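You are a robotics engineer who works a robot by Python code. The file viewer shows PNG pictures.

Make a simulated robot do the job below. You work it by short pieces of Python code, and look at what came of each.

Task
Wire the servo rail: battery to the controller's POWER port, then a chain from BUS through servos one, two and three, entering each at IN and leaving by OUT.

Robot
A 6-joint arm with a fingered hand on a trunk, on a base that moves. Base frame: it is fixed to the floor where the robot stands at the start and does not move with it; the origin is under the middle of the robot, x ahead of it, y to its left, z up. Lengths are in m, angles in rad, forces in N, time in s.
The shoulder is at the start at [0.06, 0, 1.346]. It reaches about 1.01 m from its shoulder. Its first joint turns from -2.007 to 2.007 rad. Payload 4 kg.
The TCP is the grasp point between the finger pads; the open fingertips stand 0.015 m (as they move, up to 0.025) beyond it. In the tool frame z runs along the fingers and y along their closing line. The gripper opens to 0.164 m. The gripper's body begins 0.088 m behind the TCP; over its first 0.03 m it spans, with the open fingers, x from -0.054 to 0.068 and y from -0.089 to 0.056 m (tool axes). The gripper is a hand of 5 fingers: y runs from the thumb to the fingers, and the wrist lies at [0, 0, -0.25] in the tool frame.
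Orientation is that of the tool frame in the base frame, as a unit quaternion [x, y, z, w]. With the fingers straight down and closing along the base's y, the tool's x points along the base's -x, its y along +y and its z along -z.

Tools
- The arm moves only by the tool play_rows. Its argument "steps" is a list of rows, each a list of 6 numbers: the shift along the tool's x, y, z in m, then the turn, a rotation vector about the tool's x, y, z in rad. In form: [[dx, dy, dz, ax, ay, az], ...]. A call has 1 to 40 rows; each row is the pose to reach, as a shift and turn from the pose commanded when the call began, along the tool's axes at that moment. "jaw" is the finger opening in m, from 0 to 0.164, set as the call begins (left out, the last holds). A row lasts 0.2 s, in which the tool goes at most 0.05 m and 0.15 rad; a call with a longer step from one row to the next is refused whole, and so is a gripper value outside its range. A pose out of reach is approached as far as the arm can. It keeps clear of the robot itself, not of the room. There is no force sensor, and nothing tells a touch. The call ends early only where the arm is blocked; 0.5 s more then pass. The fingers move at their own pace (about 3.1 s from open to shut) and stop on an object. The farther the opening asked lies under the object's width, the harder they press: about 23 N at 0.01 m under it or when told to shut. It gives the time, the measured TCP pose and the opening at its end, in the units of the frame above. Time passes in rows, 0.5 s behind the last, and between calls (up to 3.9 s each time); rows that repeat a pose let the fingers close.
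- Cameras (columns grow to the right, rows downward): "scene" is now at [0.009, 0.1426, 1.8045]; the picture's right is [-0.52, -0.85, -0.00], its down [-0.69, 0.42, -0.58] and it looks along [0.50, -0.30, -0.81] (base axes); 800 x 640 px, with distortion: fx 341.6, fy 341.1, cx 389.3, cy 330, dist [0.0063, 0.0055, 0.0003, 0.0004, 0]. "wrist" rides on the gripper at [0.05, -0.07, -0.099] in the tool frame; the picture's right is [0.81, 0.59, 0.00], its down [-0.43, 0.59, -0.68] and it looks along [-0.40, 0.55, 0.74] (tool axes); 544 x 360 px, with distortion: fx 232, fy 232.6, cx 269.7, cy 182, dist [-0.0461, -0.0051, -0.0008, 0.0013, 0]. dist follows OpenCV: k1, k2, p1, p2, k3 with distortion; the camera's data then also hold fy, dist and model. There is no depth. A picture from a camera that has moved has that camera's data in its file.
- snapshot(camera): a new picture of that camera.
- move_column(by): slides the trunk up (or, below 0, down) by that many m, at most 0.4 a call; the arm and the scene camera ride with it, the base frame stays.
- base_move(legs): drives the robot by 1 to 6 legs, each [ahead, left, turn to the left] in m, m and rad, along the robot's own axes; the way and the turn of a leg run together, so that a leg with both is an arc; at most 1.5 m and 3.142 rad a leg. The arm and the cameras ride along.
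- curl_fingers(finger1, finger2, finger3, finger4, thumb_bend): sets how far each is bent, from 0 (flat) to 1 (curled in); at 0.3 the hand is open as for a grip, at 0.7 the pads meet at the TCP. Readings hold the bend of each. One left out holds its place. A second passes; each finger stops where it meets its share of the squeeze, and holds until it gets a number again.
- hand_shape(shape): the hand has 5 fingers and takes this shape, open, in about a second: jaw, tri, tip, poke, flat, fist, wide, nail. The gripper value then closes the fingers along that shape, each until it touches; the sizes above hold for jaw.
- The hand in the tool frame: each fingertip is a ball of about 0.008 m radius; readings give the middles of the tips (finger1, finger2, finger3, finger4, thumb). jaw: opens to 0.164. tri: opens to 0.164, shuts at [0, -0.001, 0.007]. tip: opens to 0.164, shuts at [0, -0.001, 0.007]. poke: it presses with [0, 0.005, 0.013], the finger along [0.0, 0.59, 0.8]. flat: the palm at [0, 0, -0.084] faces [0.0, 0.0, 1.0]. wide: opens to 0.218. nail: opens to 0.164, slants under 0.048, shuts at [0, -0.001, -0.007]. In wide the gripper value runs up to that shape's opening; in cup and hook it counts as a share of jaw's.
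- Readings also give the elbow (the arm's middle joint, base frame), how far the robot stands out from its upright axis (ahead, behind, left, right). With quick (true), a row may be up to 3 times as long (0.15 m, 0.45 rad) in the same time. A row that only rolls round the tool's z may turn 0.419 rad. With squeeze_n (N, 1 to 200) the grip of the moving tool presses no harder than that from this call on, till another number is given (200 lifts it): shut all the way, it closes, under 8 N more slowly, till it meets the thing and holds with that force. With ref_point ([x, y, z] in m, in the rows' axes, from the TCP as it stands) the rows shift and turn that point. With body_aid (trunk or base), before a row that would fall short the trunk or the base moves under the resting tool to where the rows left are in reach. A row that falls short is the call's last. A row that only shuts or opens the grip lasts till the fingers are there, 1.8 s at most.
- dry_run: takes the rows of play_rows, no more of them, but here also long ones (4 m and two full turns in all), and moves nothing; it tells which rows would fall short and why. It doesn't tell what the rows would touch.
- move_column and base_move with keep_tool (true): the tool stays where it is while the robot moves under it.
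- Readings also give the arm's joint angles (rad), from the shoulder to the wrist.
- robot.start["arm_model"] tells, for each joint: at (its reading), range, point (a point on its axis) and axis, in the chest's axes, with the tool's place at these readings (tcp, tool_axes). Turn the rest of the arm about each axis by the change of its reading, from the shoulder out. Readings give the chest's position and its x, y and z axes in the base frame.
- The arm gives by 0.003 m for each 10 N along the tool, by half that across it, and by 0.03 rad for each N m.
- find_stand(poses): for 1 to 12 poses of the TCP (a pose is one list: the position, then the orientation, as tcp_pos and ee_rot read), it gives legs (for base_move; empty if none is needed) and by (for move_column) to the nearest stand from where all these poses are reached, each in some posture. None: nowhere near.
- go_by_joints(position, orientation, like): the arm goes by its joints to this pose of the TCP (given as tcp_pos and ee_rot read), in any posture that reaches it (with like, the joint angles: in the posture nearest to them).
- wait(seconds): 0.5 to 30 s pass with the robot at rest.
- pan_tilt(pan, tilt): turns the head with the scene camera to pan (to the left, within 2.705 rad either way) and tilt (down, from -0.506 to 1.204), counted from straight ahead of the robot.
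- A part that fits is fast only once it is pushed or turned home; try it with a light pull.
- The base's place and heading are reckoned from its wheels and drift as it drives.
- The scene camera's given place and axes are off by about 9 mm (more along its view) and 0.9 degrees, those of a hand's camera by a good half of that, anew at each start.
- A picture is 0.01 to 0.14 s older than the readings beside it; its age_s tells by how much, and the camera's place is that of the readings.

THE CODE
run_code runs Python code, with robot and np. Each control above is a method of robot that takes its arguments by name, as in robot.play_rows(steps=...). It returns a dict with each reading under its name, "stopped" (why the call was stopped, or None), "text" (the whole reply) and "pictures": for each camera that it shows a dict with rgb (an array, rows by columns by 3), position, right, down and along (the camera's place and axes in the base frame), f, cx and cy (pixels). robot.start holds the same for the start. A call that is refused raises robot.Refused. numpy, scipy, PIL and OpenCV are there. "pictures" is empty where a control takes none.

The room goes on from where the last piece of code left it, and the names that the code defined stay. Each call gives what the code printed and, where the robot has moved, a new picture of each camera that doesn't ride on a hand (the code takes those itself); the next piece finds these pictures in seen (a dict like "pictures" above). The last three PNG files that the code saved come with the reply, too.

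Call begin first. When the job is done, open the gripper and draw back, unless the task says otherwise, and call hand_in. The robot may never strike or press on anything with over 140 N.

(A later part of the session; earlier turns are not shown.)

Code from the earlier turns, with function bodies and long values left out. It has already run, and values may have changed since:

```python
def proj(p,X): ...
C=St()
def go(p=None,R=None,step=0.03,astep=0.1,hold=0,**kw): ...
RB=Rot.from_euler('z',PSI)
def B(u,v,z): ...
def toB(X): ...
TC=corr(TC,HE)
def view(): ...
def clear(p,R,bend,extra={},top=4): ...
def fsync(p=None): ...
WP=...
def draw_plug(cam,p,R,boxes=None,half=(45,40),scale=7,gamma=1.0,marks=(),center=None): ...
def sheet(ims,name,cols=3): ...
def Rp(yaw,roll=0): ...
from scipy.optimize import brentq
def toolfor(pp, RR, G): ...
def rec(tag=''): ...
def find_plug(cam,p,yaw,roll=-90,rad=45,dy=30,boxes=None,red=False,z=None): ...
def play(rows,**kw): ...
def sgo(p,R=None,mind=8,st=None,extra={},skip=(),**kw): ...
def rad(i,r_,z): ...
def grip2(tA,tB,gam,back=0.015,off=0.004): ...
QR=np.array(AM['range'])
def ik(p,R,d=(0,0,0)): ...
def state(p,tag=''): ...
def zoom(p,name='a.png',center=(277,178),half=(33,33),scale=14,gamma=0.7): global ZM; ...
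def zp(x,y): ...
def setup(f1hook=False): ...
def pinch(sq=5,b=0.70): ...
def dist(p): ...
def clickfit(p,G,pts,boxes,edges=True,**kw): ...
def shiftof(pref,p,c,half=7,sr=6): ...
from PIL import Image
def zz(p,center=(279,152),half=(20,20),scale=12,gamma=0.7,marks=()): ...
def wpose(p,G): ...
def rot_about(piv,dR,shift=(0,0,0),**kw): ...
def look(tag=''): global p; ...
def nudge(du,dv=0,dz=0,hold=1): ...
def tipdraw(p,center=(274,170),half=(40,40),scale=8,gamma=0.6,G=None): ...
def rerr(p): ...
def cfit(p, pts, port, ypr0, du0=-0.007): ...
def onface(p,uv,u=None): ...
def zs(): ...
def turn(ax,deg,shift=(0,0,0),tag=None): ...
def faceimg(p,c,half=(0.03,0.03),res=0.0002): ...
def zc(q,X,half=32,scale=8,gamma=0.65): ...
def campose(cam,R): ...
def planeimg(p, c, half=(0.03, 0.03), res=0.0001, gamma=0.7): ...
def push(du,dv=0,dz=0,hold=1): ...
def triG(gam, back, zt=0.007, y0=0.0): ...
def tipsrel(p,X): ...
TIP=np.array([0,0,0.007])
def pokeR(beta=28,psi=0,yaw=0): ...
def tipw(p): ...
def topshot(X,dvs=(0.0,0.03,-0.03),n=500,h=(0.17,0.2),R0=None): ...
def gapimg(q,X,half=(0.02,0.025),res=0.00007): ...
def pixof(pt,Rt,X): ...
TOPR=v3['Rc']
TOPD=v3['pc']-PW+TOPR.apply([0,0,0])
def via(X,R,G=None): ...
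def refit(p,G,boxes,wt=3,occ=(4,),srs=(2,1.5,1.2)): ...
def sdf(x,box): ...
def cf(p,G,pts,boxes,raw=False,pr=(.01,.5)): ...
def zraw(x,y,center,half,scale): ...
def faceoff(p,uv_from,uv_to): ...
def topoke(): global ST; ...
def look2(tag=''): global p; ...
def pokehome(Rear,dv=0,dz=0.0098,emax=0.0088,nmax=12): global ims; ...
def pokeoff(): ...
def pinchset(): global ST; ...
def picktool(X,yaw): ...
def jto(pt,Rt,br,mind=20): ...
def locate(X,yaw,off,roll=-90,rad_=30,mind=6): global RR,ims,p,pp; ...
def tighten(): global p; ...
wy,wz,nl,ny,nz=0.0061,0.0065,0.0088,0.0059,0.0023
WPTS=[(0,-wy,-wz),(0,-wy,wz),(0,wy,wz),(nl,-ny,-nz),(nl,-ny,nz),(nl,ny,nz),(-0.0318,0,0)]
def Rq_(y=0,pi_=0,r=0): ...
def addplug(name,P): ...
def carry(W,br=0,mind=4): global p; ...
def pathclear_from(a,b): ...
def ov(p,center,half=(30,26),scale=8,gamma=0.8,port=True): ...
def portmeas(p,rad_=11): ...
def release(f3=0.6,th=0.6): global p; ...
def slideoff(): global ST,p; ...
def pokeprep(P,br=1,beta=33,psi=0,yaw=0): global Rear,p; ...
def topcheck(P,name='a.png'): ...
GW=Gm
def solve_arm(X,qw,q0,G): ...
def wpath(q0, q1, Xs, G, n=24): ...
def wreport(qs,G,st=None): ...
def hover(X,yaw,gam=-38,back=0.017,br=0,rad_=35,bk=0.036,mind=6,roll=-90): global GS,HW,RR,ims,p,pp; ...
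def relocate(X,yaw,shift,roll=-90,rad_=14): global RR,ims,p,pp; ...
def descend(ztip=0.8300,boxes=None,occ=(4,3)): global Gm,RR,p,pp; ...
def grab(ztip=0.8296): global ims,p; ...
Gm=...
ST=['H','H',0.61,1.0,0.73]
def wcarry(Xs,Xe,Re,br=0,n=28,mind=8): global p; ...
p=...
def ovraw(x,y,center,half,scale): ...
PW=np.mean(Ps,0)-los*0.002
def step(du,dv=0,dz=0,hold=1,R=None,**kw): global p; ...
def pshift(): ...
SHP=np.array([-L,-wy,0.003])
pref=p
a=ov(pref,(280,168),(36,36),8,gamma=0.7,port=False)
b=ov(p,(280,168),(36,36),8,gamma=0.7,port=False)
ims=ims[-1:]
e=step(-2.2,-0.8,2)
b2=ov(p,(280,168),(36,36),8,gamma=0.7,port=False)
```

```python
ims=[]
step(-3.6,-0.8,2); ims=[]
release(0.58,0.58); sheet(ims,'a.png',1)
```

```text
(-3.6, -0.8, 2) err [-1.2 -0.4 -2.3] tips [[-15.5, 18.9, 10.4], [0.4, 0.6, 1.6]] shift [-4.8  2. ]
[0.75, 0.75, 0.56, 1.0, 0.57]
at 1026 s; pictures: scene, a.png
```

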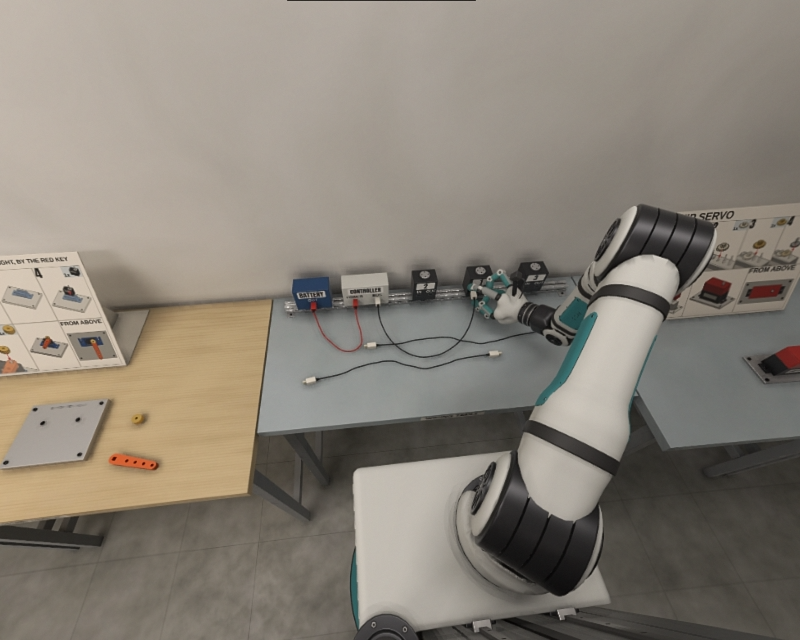

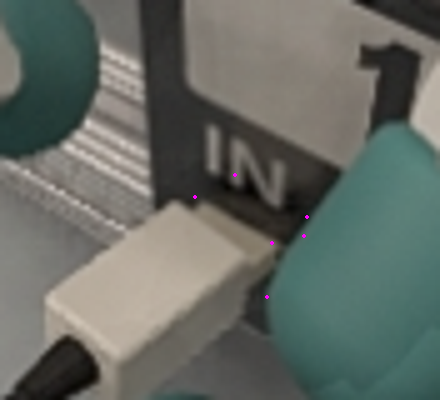

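```python
ims=[]
slideoff(); sheet(ims,'b.png',2)
P1IN=PW+B(0,-0.0008,0.0005)
pokeprep(P1IN); print(C.r['joint angles'])
```

```text
[(24.5, 'thumb_bend.2', 's1'), (30.0, 'finger3.1', 's1'), (31.1, 'finger2.1', 's1'), (37.3, 'cam', 'bench')]
rows 39 clearance (28.5, 'thumb_bend.2', 'bench')
[0.428, 0.442, 0.0, 2.36, -0.576, -0.693, 0.22]
fit [-5.4  4.5  2. ] centre px [280. 135.]
[0.403, 0.663, 0.0, 2.264, -0.476, -0.805, 0.115]
at 1051 s; pictures: scene, b.png, a.png
```

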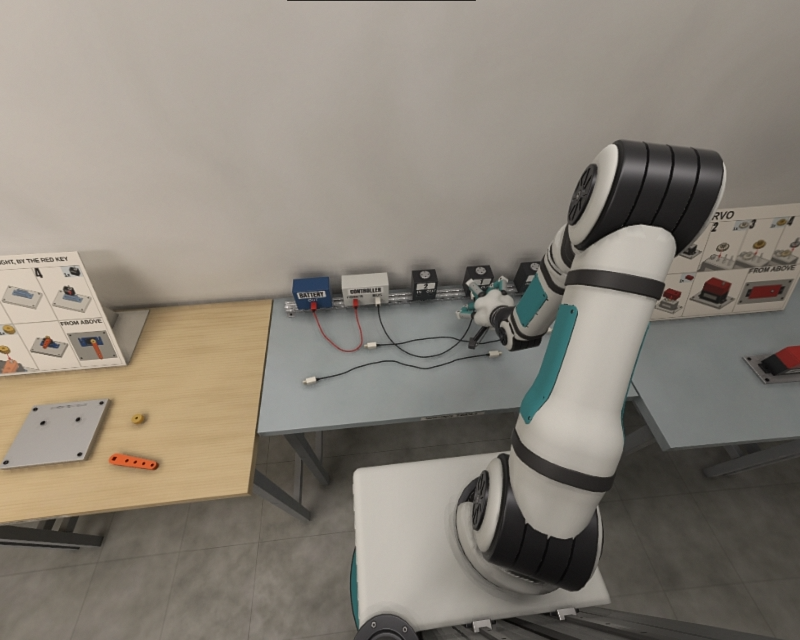

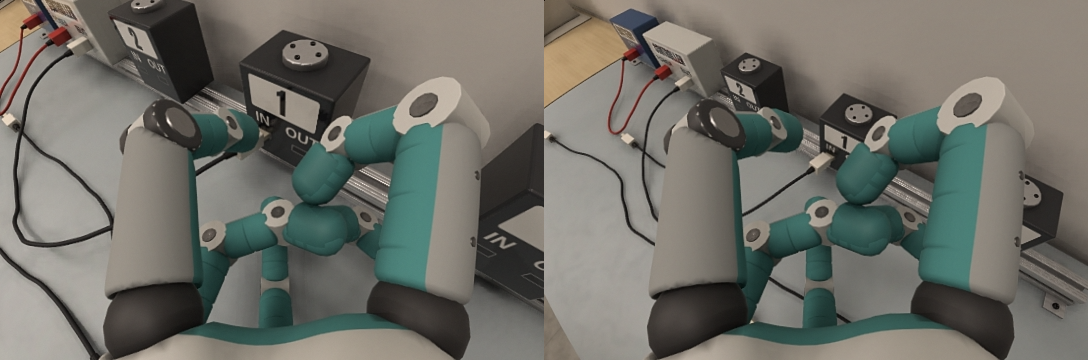

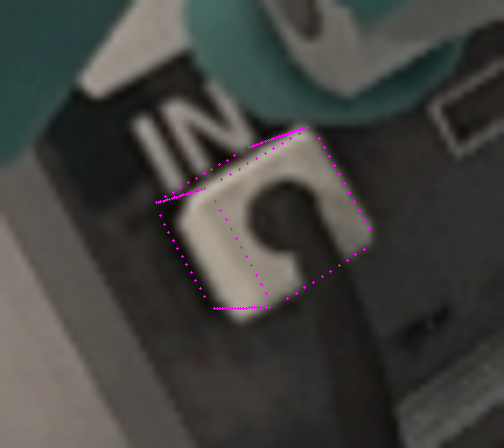

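```python
Rear=onface(p,zraw(279,220,(280,135),(36,32),7),toB(PW)[0]-0.029); print((toB(Rear-P1IN)*1e3).round(1))
pokehome(Rear,dv=0,dz=0.0088)
```

```text
[-29.    6.    2.3]
at err [-0.1  3.2  0.6] tip [-41.8   7.2  14.3]
(4, 0, 0) err [-1.1  1.2  0.3] tip [-38.1   5.1  12.8]
(2.0, 0, 0) err [-2.4  2.4  0.7] tip [-38.3   5.6  14.6]
(2.0, 0, 0) err [-3.1  2.7  2. ] tip [-35.6   6.5  16.1]
(2.0, 0, 0) err [-4.8  3.1  2. ] tip [-36.1   6.5  12.7]
(1.6, 0, 0) err [-6.1  3.3  1.5] tip [-35.4   6.6  13.9]
(1.6, 0, 0) err [-7.6  2.   2.3] tip [-34.7   6.1  16.8]
(1.6, 0, 0) err [-8.4  2.6  1.6] tip [-35.7   5.9  13.4]
(1.6, 0, 0) err [-9.8  2.5  1.1] tip [-35.5   5.7  12.9]
at 1057 s; pictures: scene, a.png
```

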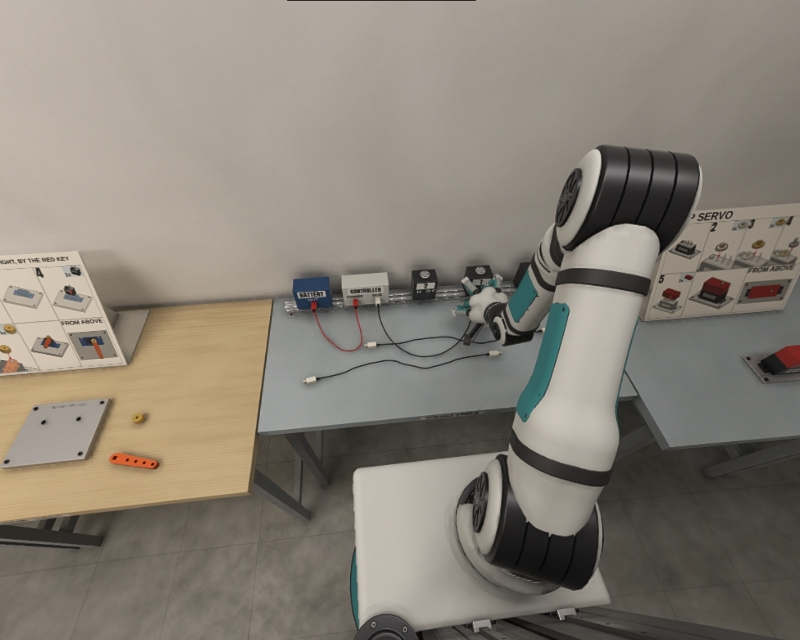

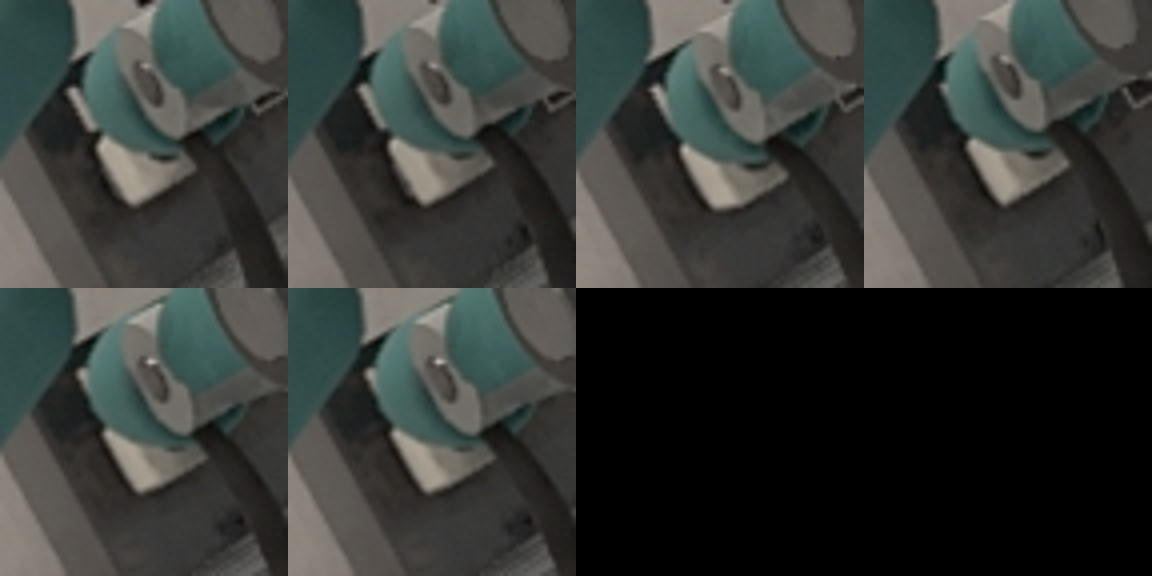

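```python
pokeoff(); addplug('1in',P1IN)
print(toB(TOPD), (RB.inv()*TOPR).as_matrix().round(2))
print([np.round(q,2) if q is not None else None for q in ik(P1IN+TOPD,TOPR)], QR.round(2))
```

```text
[ 0.0228 -0.0939  0.0953] [[ 0.8   0.15  0.57]
 [ 0.25 -0.96 -0.09]
 [ 0.54  0.22 -0.81]]
[array([0.42, 0.59, 0.  , 1.8 , 0.79, 0.21, 0.2 ]), array([ 0.42,  0.59,  0.  ,  1.8 , -2.36, -0.21, -2.94])] [[-1.95  1.95]
 [-0.31  2.71]
 [ 0.    0.  ]
 [ 0.03  2.57]
 [-2.86  2.86]
 [-1.41  1.41]
 [-3.    3.  ]]
at 1060 s; pictures: scene
```

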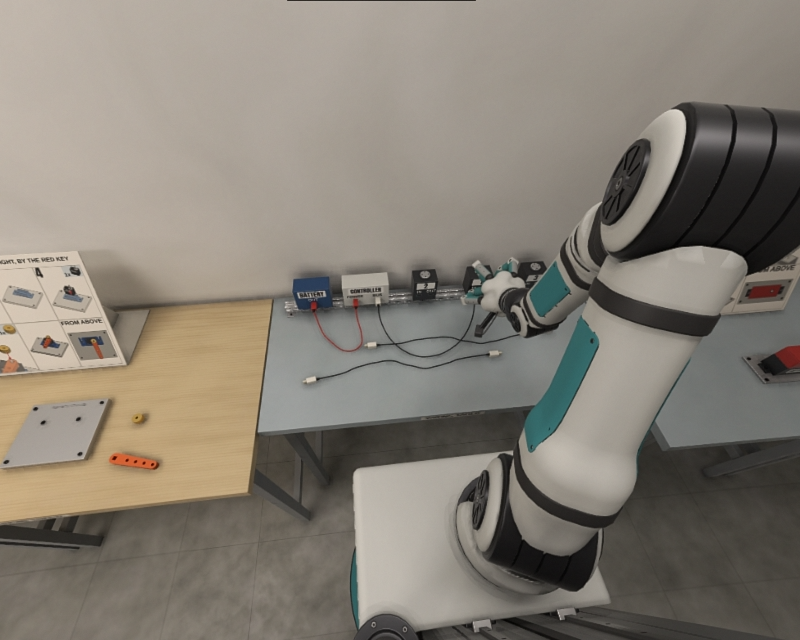

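```python
print(clear(P1IN+TOPD,TOPR,ST))
jto(P1IN+TOPD,TOPR,0); v=topcheck(P1IN); Image.fromarray(v['rgb']).resize((1088,720),Image.LANCZOS).save('w.png'); print(toB(v['position']-P1IN))
```

```text
[(16.8, 'finger1.0', 'wall'), (25.6, 'finger2.0', 'wall'), (40.7, 'thumb_bend.2', 'wall'), (51.1, 'thumb_bend.2', 's1')]
rows 20 clearance (16.8, 'finger1.0', 'wall')
[0.419, 0.579, 0.0, 1.808, 0.798, 0.204, 0.194]
[-0.0084 -0.      0.1908]
at 1066 s; pictures: scene, a.png, w.png
```

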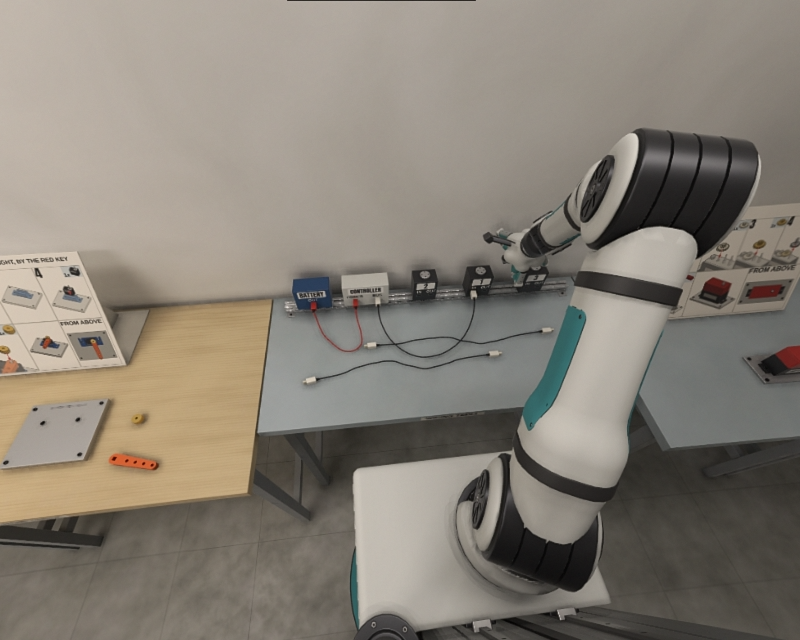

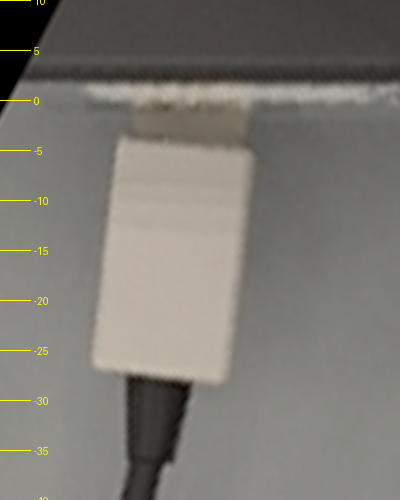

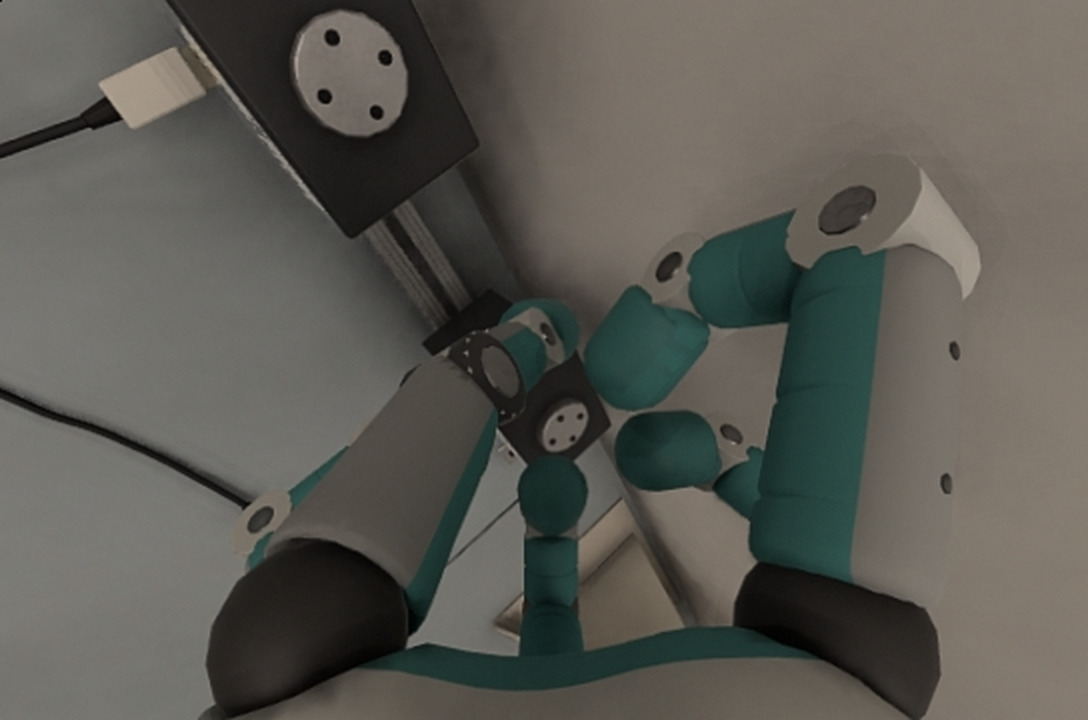

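```python
sgo(C.p+B(-0.04,0,0.02)); pokeprep(P1IN)
```

```text
[(-5.0, 'thumb_bend.2', 'p_1in'), (24.5, 'thumb_bend.2', 's1'), (30.0, 'finger3.1', 's1'), (31.1, 'finger2.1', 's1')]
rows 23 clearance (59.5, 'thumb_bend.2', 's3')
[0.422, 0.438, 0.0, 2.363, -0.569, -0.693, 0.218]
fit [-5.3  3.3  0.1] centre px [275. 131.]
at 1073 s; pictures: scene, a.png
```

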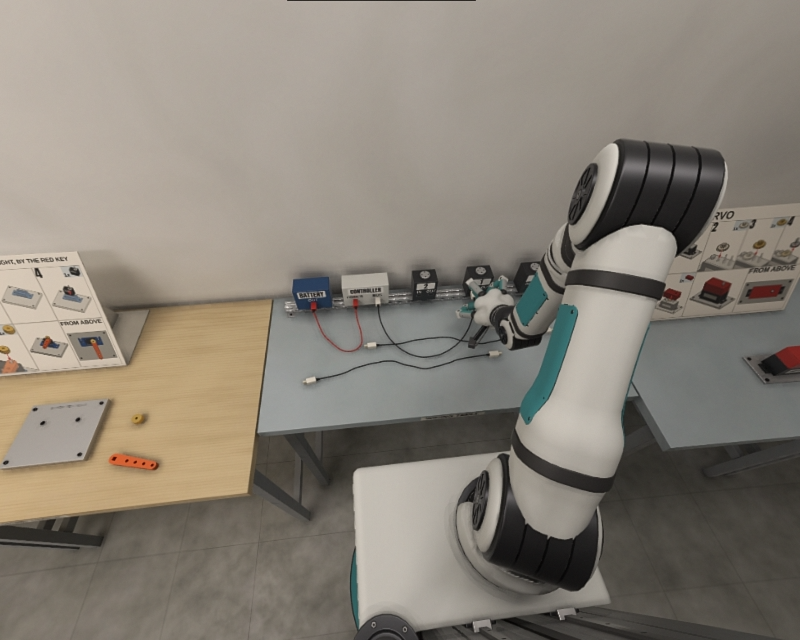

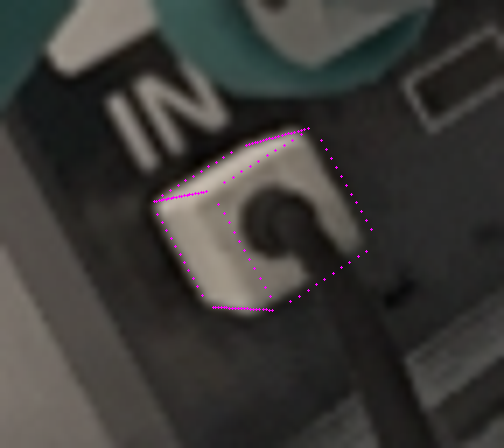

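```python
Rear=onface(p,zraw(276,224,(275,131),(36,32),7),toB(PW)[0]-0.028); print((toB(Rear-P1IN)*1e3).round(1))
ims=[]
e=(p['pt']+p['pm'])/2-C.p; print(toB(e)*1e3); e=e*0.7
go(Rear+B(-0.0115,-0.002,0.0088)-C.R.apply(TIP)-e,step=0.008,hold=1); look2('at')
push(4); push(2); push(1,-1.5); push(1,-1.5); push(1.5,0,0.5); push(1.5)
sheet(ims,'a.png',4)
```

```text
[-28.    5.1   0.4]
[0.502  1.6948 0.7963]
at err [0.7 1.  1.4] tip [-39.3   1.4   9.8]
(4, 0, 0) err [ 0.3 -0.4  0.6] tip [-35.6  -0.8   9.5]
(2, 0, 0) err [-1.5 -0.4  0.8] tip [-35.3  -0.9   9.7]
(1, -1.5, 0) err [-2.1 -1.7  1.7] tip [-33.9  -2.4  11.7]
(1, -1.5, 0) err [-3.8  0.1  1.9] tip [-35.6  -2.5  10.7]
(1.5, 0, 0.5) err [-4.3 -0.4  0.9] tip [-33.9  -3.4  11.1]
(1.5, 0, 0) err [-3.8 -0.6  1.9] tip [-32.8  -2.7  12.7]
at 1078 s; pictures: scene, a.png
```

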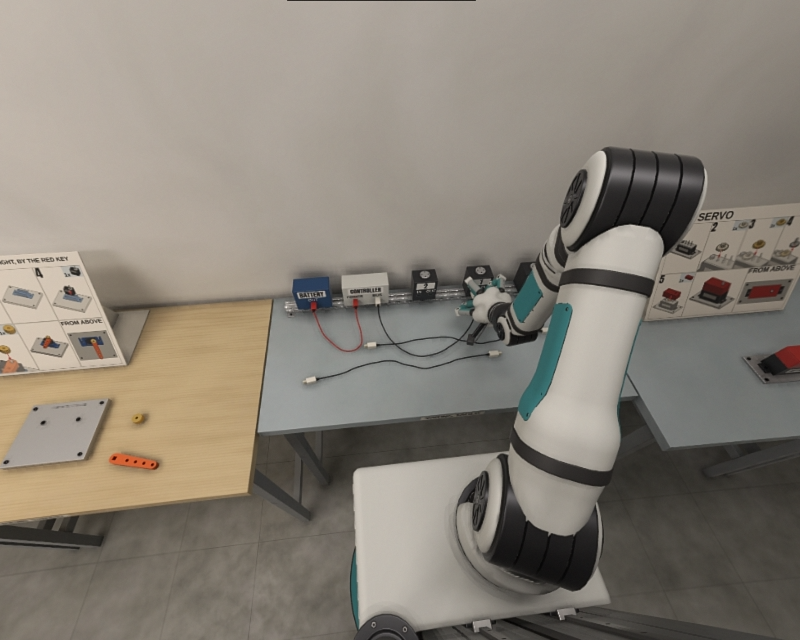

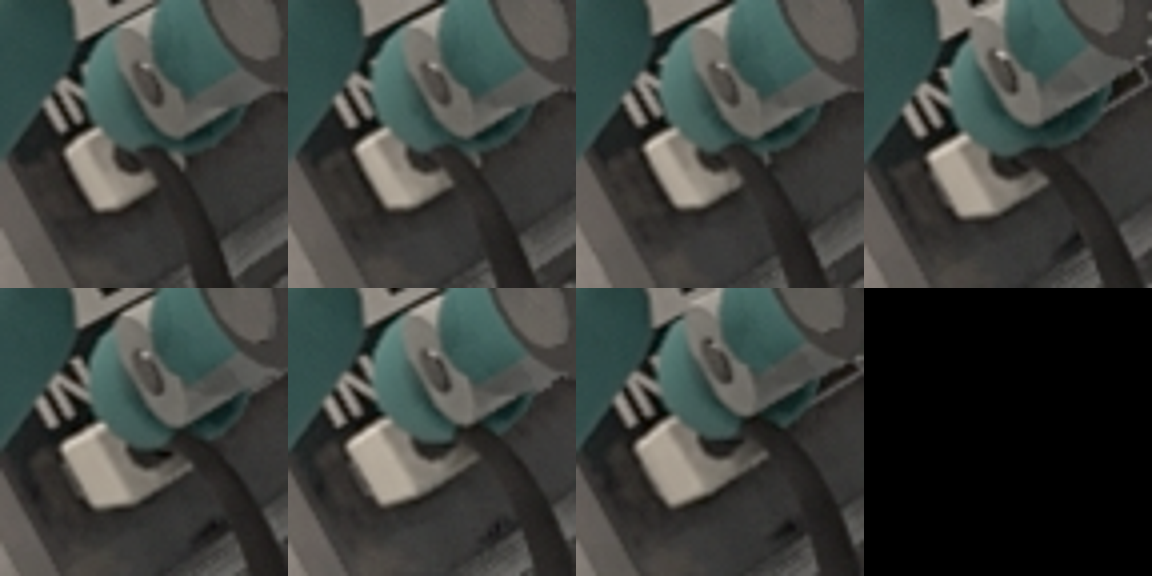

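```python
ims=[]
push(1.5,1.0); push(1.5,0.5); push(1.5); push(1.5)
sheet(ims,'a.png',4)
```

```text
(1.5, 1.0, 0) err [-4.2 -1.2  1. ] tip [-31.6  -3.1  10.6]
(1.5, 0.5, 0) err [-5.4 -1.7  0.7] tip [-31.4  -2.7   8.8]
(1.5, 0, 0) err [-6.9 -1.1  1.8] tip [-31.3  -2.   11.8]
(1.5, 0, 0) err [-8.4 -0.7  1.2] tip [-31.4  -1.5  10.8]
at 1081 s; pictures: scene, a.png
```

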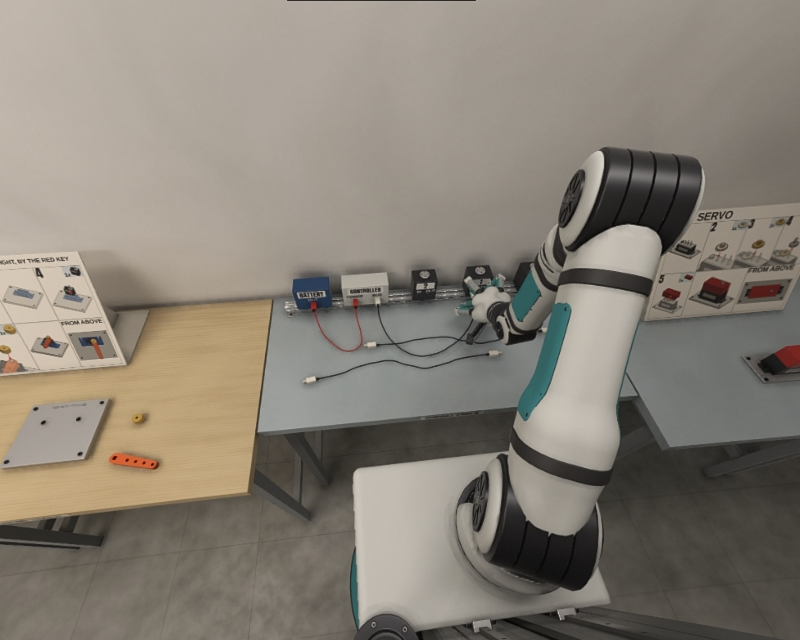

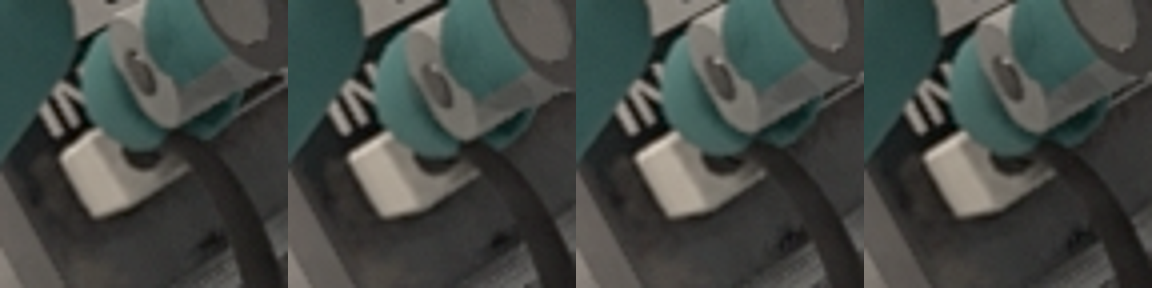

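```python
pokeoff(); jto(P1IN+TOPD+B(-0.004,0,0),TOPR,0); v=topcheck(P1IN); Image.fromarray(v['rgb']).resize((1088,720),Image.LANCZOS).save('w.png'); print(toB(v['position']-P1IN))
```

```text
rows 38 clearance (20.8, 'finger1.0', 'wall')
[0.428, 0.578, 0.0, 1.813, 0.833, 0.209, 0.152]
[-0.0086 -0.0005  0.1909]
at 1093 s; pictures: scene, a.png, w.png
```

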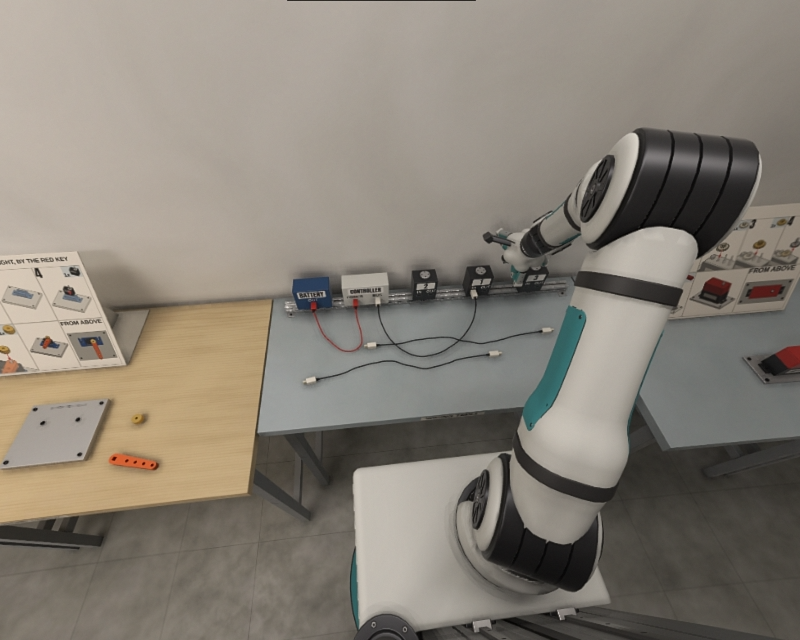

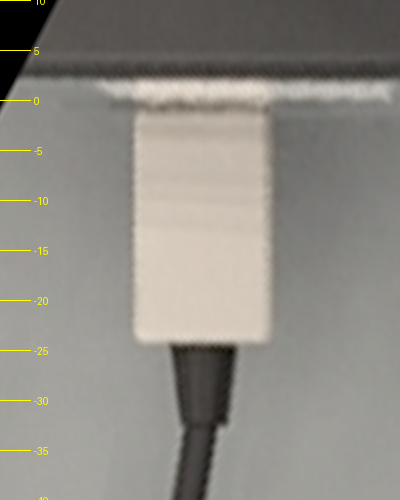

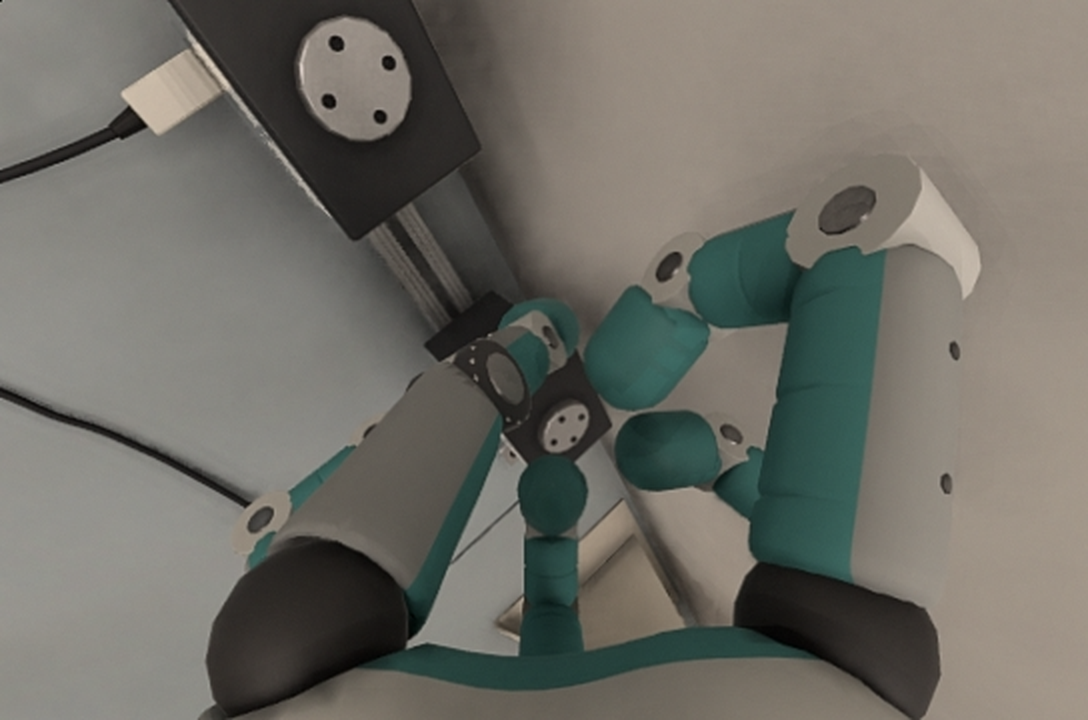

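```python
Xb=B(0.68,-0.51,0.8205+wy)
pt=Xb+TOPD+B(0.01,0.02,0.03); print(ik(pt,TOPR)[0].round(2), clear(pt,TOPR,ST))
sgo(C.p+B(-0.1,0,0.0)); sgo(pt,TOPR,hold=2); p=view(); fsync(p)
Image.fromarray(p['rgb']).resize((1088,720),Image.LANCZOS).save('w.png')
pp,RR=find_plug(p,Xb,-90,rad=35); sheet([draw_plug(p,pp,RR,boxes=WP,scale=7)],'a.png',1)
```

```text
[ 0.83  0.62  0.    1.78  1.06  0.43 -0.4 ] [(104.4, 'finger1.1', 's3'), (108.2, 'thumb_bend.2', 's3'), (114.6, 'finger4.1', 'bench'), (117.7, 'thumb_bend.2', 'bench')]
fit n 61 rms px 0.27 sd [0.0674 0.0669 6.418 ]
score 0.91
plug at [ 0.6813 -0.5103  0.8266] yaw,pitch,roll [-90.   0. -90.]
at 1097 s; pictures: scene, w.png, a.png
```

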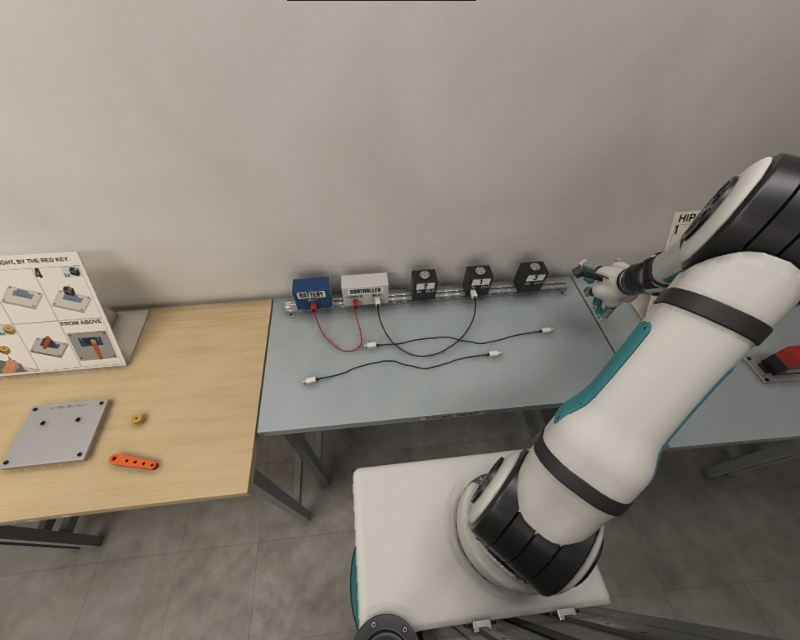

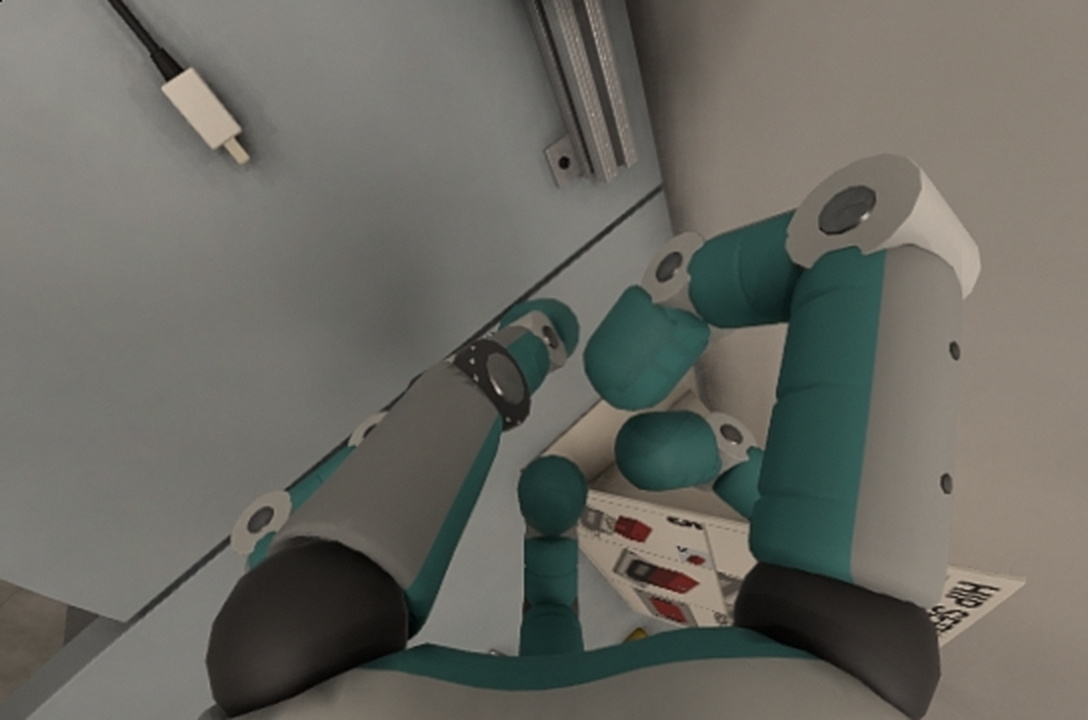

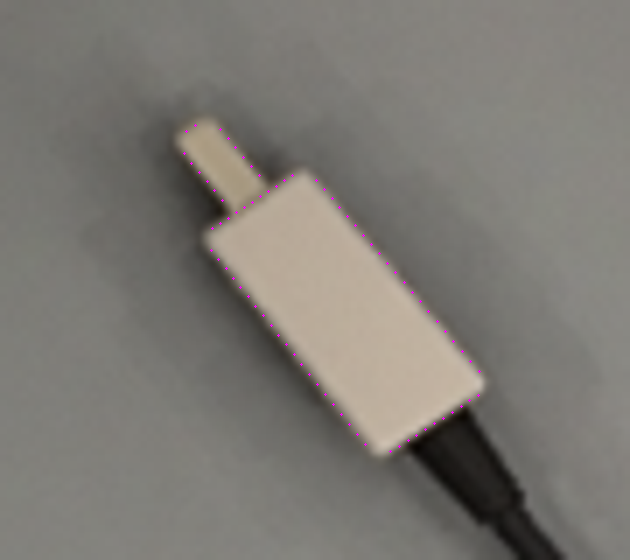

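```python
XbR=pp.copy()
sgo(C.p+B(-0.03,0.1,0.02)); pinchset(); play([(C.p,C.R)],squeeze_n=12); print(C.r['fingertips'],C.r['bend'])
HW=0.0065; tB=np.array(C.r['fingertips'][4]); tB[0]=0
rA=brentq(lambda r_:np.linalg.norm(rad(2,r_,0.0075)-tB)-(2*HW+0.0145),0.005,0.04)
GS=grip2(rad(2,rA,0.0075),tB,-38,back=0.017,off=0.003); print(GS)
for DY in (0,10,21):
    pt,Rt=picktool(XbR,-90); print(DY,[np.round(q,2) for q in ik(pt,Rt)],clear(pt,Rt,ST))
P1OUT=P1IN+B(0,-0.034,0)
for G_ in (GW,Gm):
  for R_ in (Rq_(0,5,-2),Rq_(-2,0,0)):
    t=toolfor(P1OUT+B(-0.003,0,0),R_,G_); print(ik(*t)[0].round(2),clear(*t,['H','H',0.61,1.0,0.73]))
```

```text
t 1108.1 bend [0.75, 0.75, 0.6, 1.0, 0.7] tips [[0.0259, -0.0089, -0.032], [0.0158, 0.0214, -0.032], [-0.0178, 0.0229, 0.0073], [0.0196, 0.0062, -0.0472], [0.0003, -0.0107, 0.0049]]
[[0.0259, -0.0089, -0.032], [0.0158, 0.0214, -0.032], [-0.0178, 0.0229, 0.0073], [0.0196, 0.0062, -0.0472], [0.0002, -0.0098, 0.0039]] [0.75, 0.75, 0.6, 1.0, 0.69]
(array([0.0027, 0.0041, 0.0208]), array([[ 0.6049, -0.6885,  0.4001],
       [ 0.1541, -0.3918, -0.9071],
       [ 0.7812,  0.6104, -0.1309]]), np.float64(-1.0))
0 [array([ 0.25,  0.97,  0.  ,  1.7 , -1.3 ,  0.96, -2.67]), array([ 0.25,  0.97,  0.  ,  1.7 ,  1.84, -0.96,  0.47])] [(-1.7, 'thumb_bend.2', 'bench'), (0.5, 'finger3.2', 'bench'), (6.3, 'finger4.0', 'bench'), (19.3, 'cam', 's3')]
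10 [array([ 0.26,  0.92,  0.  ,  1.82, -1.52,  0.87, -2.59]), array([ 0.26,  0.92,  0.  ,  1.82,  1.62, -0.87,  0.55])] [(-1.7, 'thumb_bend.2', 'bench'), (0.5, 'finger3.2', 'bench'), (6.3, 'finger4.0', 'bench'), (27.3, 'palm', 'bench')]
21 [array([ 0.29,  0.88,  0.  ,  1.94, -1.8 ,  0.8 , -2.48]), array([ 0.29,  0.88,  0.  ,  1.94,  1.34, -0.8 ,  0.66])] [(-1.7, 'thumb_bend.2', 'bench'), (0.5, 'finger3.2', 'bench'), (6.3, 'finger4.0', 'bench'), (27.3, 'palm', 'bench')]
[0.73 1.12 0.   1.55 1.52 1.34 0.49] [(4.7, 'finger2.0', 'bench'), (15.7, 'thumb_bend.2', 's1'), (16.3, 'finger1.0', 's3'), (16.6, 'finger3.0', 'bench')]
[0.73 1.16 0.   1.56 1.6  1.4  0.4 ] [(-0.9, 'finger2.0', 'bench'), (9.0, 'finger3.0', 'bench'), (17.2, 'thumb_bend.2', 's1'), (17.4, 'finger1.0', 's3')]
[ 0.68  0.99  0.    1.7   1.59  1.14 -0.07] [(8.7, 'thumb_bend.2', 's1'), (10.1, 'finger1.1', 's1'), (14.6, 'finger3.2', 's1'), (17.4, 'finger3.0', 'bench')]
[ 0.69  1.03  0.    1.71  1.69  1.21 -0.18] [(10.1, 'thumb_bend.2', 's1'), (10.9, 'finger3.0', 'bench'), (13.5, 'finger3.2', 's1'), (13.8, 'finger1.1', 's1')]
at 1108 s; pictures: scene
```

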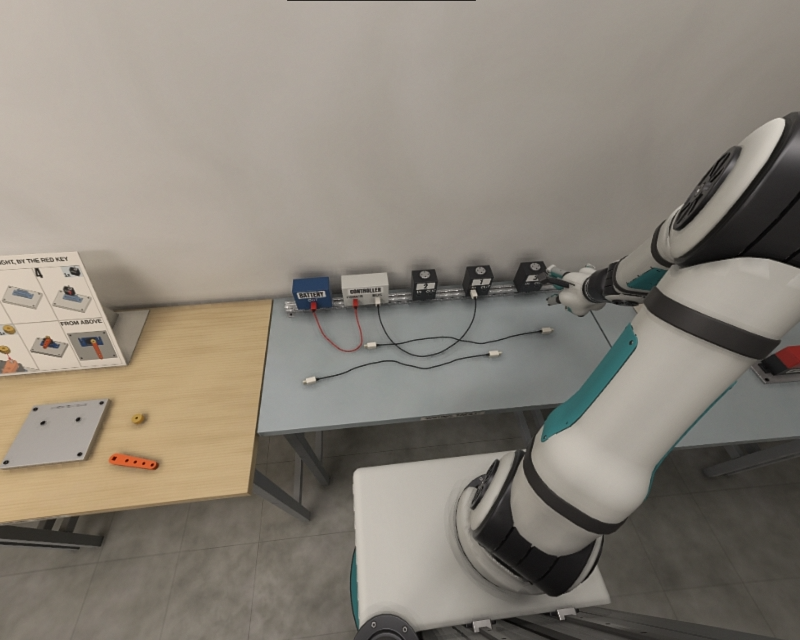

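```python
DY=8
try: hover(XbR,-90,back=0.017,br=1)
except AssertionError as e: print('ERR',e)
print(C.r['joint angles'])
```

```text
eps 7.5 rA 0.0187
rows 24 clearance (66.9, 'cam', 's1')
[0.19, 0.696, 0.0, 1.934, 1.805, -0.935, 0.403]
fit n 83 rms px 0.38 sd [ 0.1827  0.2323 13.2574]
score 0.67
plug at [ 0.681  -0.5115  0.8266] yaw,pitch,roll [-90.8   0.  -90. ]
[0.192, 0.855, 0.0, 1.878, 1.728, -0.911, 0.545]
at 1116 s; pictures: scene, w.png, a.png
```

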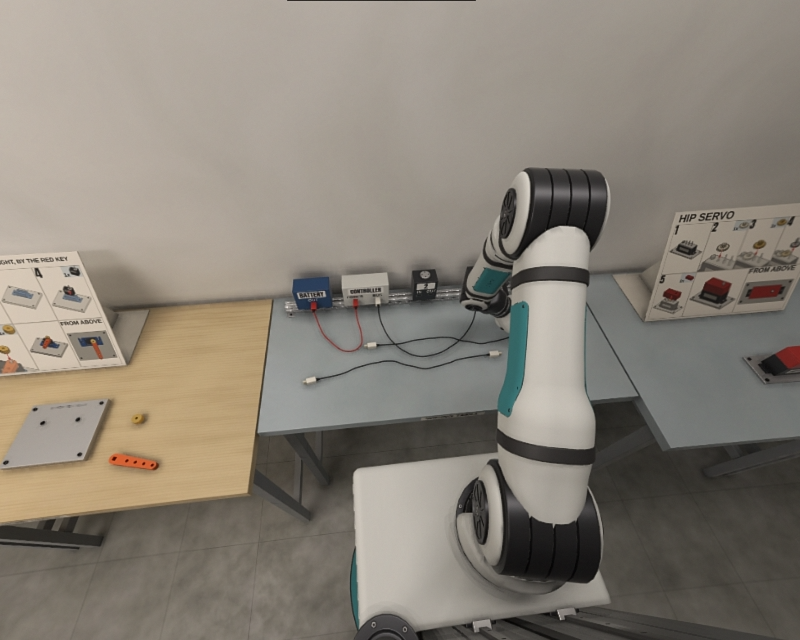

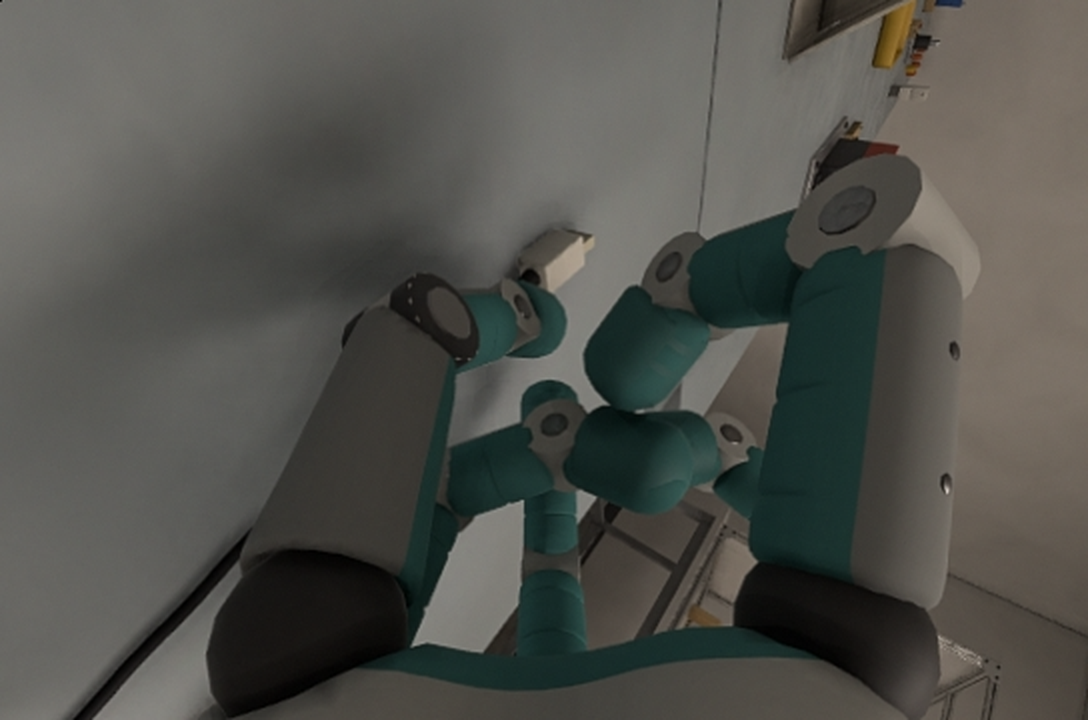

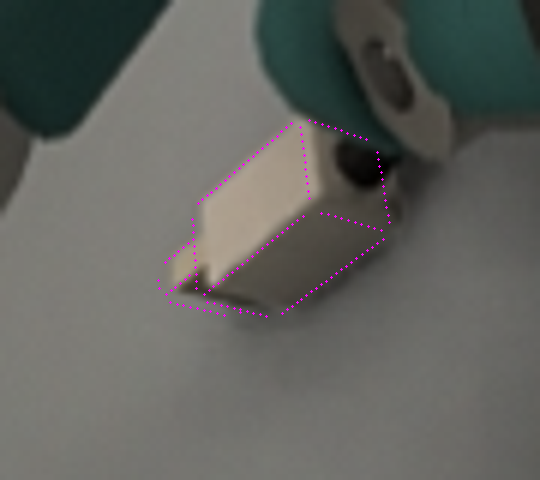

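```python
pp=(pp+XbR)/2; RR=Rp(-90,-90)
grab(0.8299)
```

```text
sync [-0.5 -0.5  0.9] fits [[0.681, -0.5105, 0.8266], [0.6797, -0.5105, 0.8266], [0.679, -0.511, 0.8266]]
plug at [ 0.6802 -0.5107  0.8266] yaw,pitch,roll [-89.8   0.  -90. ]
low t 1119.8 err [ 0.7 -0.9 -0.2] bend [0.75, 0.75, 0.6, 1.0, 0.68] [-0.0178, 0.0229, 0.0073] [-0.0004, -0.0076, 0.0033]
tips z [0.8287 0.8311]
[[-17.1, -1.8, -21.7], [-19.3, -4.3, 13.5]]
close t 1121.4 err [ 0.7 -0.9 -0. ] bend [0.75, 0.75, 0.64, 1.0, 0.68] [-0.0113, 0.0164, 0.0081] [-0.0004, -0.0076, 0.0033]
lifted t 1122.1 err [ 0.  -0.4 -0.9] bend [0.75, 0.75, 0.63, 1.0, 0.8] [-0.0115, 0.016, 0.0105] [-0.0005, -0.0055, 0.0011]
dist 25.9
at 1122 s; pictures: scene, a.png
```

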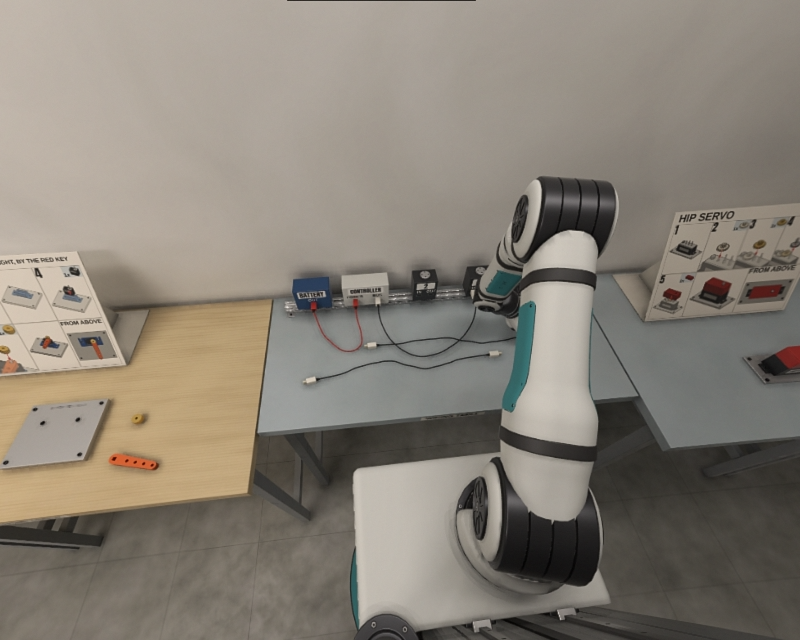

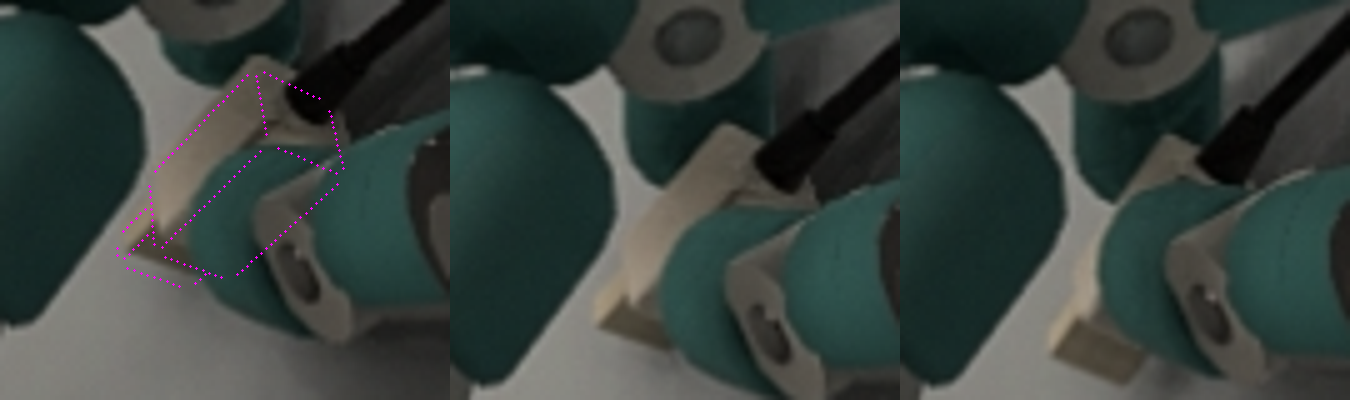

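```python
tighten(); go(C.p+[0,0,0.018],step=0.009,hold=1); p=rec('up'); print(dist(p))
zoom(p,'a.png',center=(283,165),half=(36,36),scale=13); print(WPTS)
```

```text
tight t 1124.5 err [ 0.2 -0.4 -0.9] bend [0.75, 0.75, 0.63, 1.0, 0.77] [-0.0061, 0.0203, 0.0102] [-0.0008, 0.0002, 0.0022]
22.273302404448245
up t 1125.5 err [-1.  -0.1  0.5] bend [0.75, 0.75, 0.63, 1.0, 0.77] [-0.0061, 0.0203, 0.0102] [-0.0008, 0.0002, 0.0022]
22.273302404448245
[(0, -0.0061, -0.0065), (0, -0.0061, 0.0065), (0, 0.0061, 0.0065), (0.0088, -0.0059, -0.0023), (0.0088, -0.0059, 0.0023), (0.0088, 0.0059, 0.0023), (-0.0318, 0, 0)]
at 1126 s; pictures: scene, a.png
```

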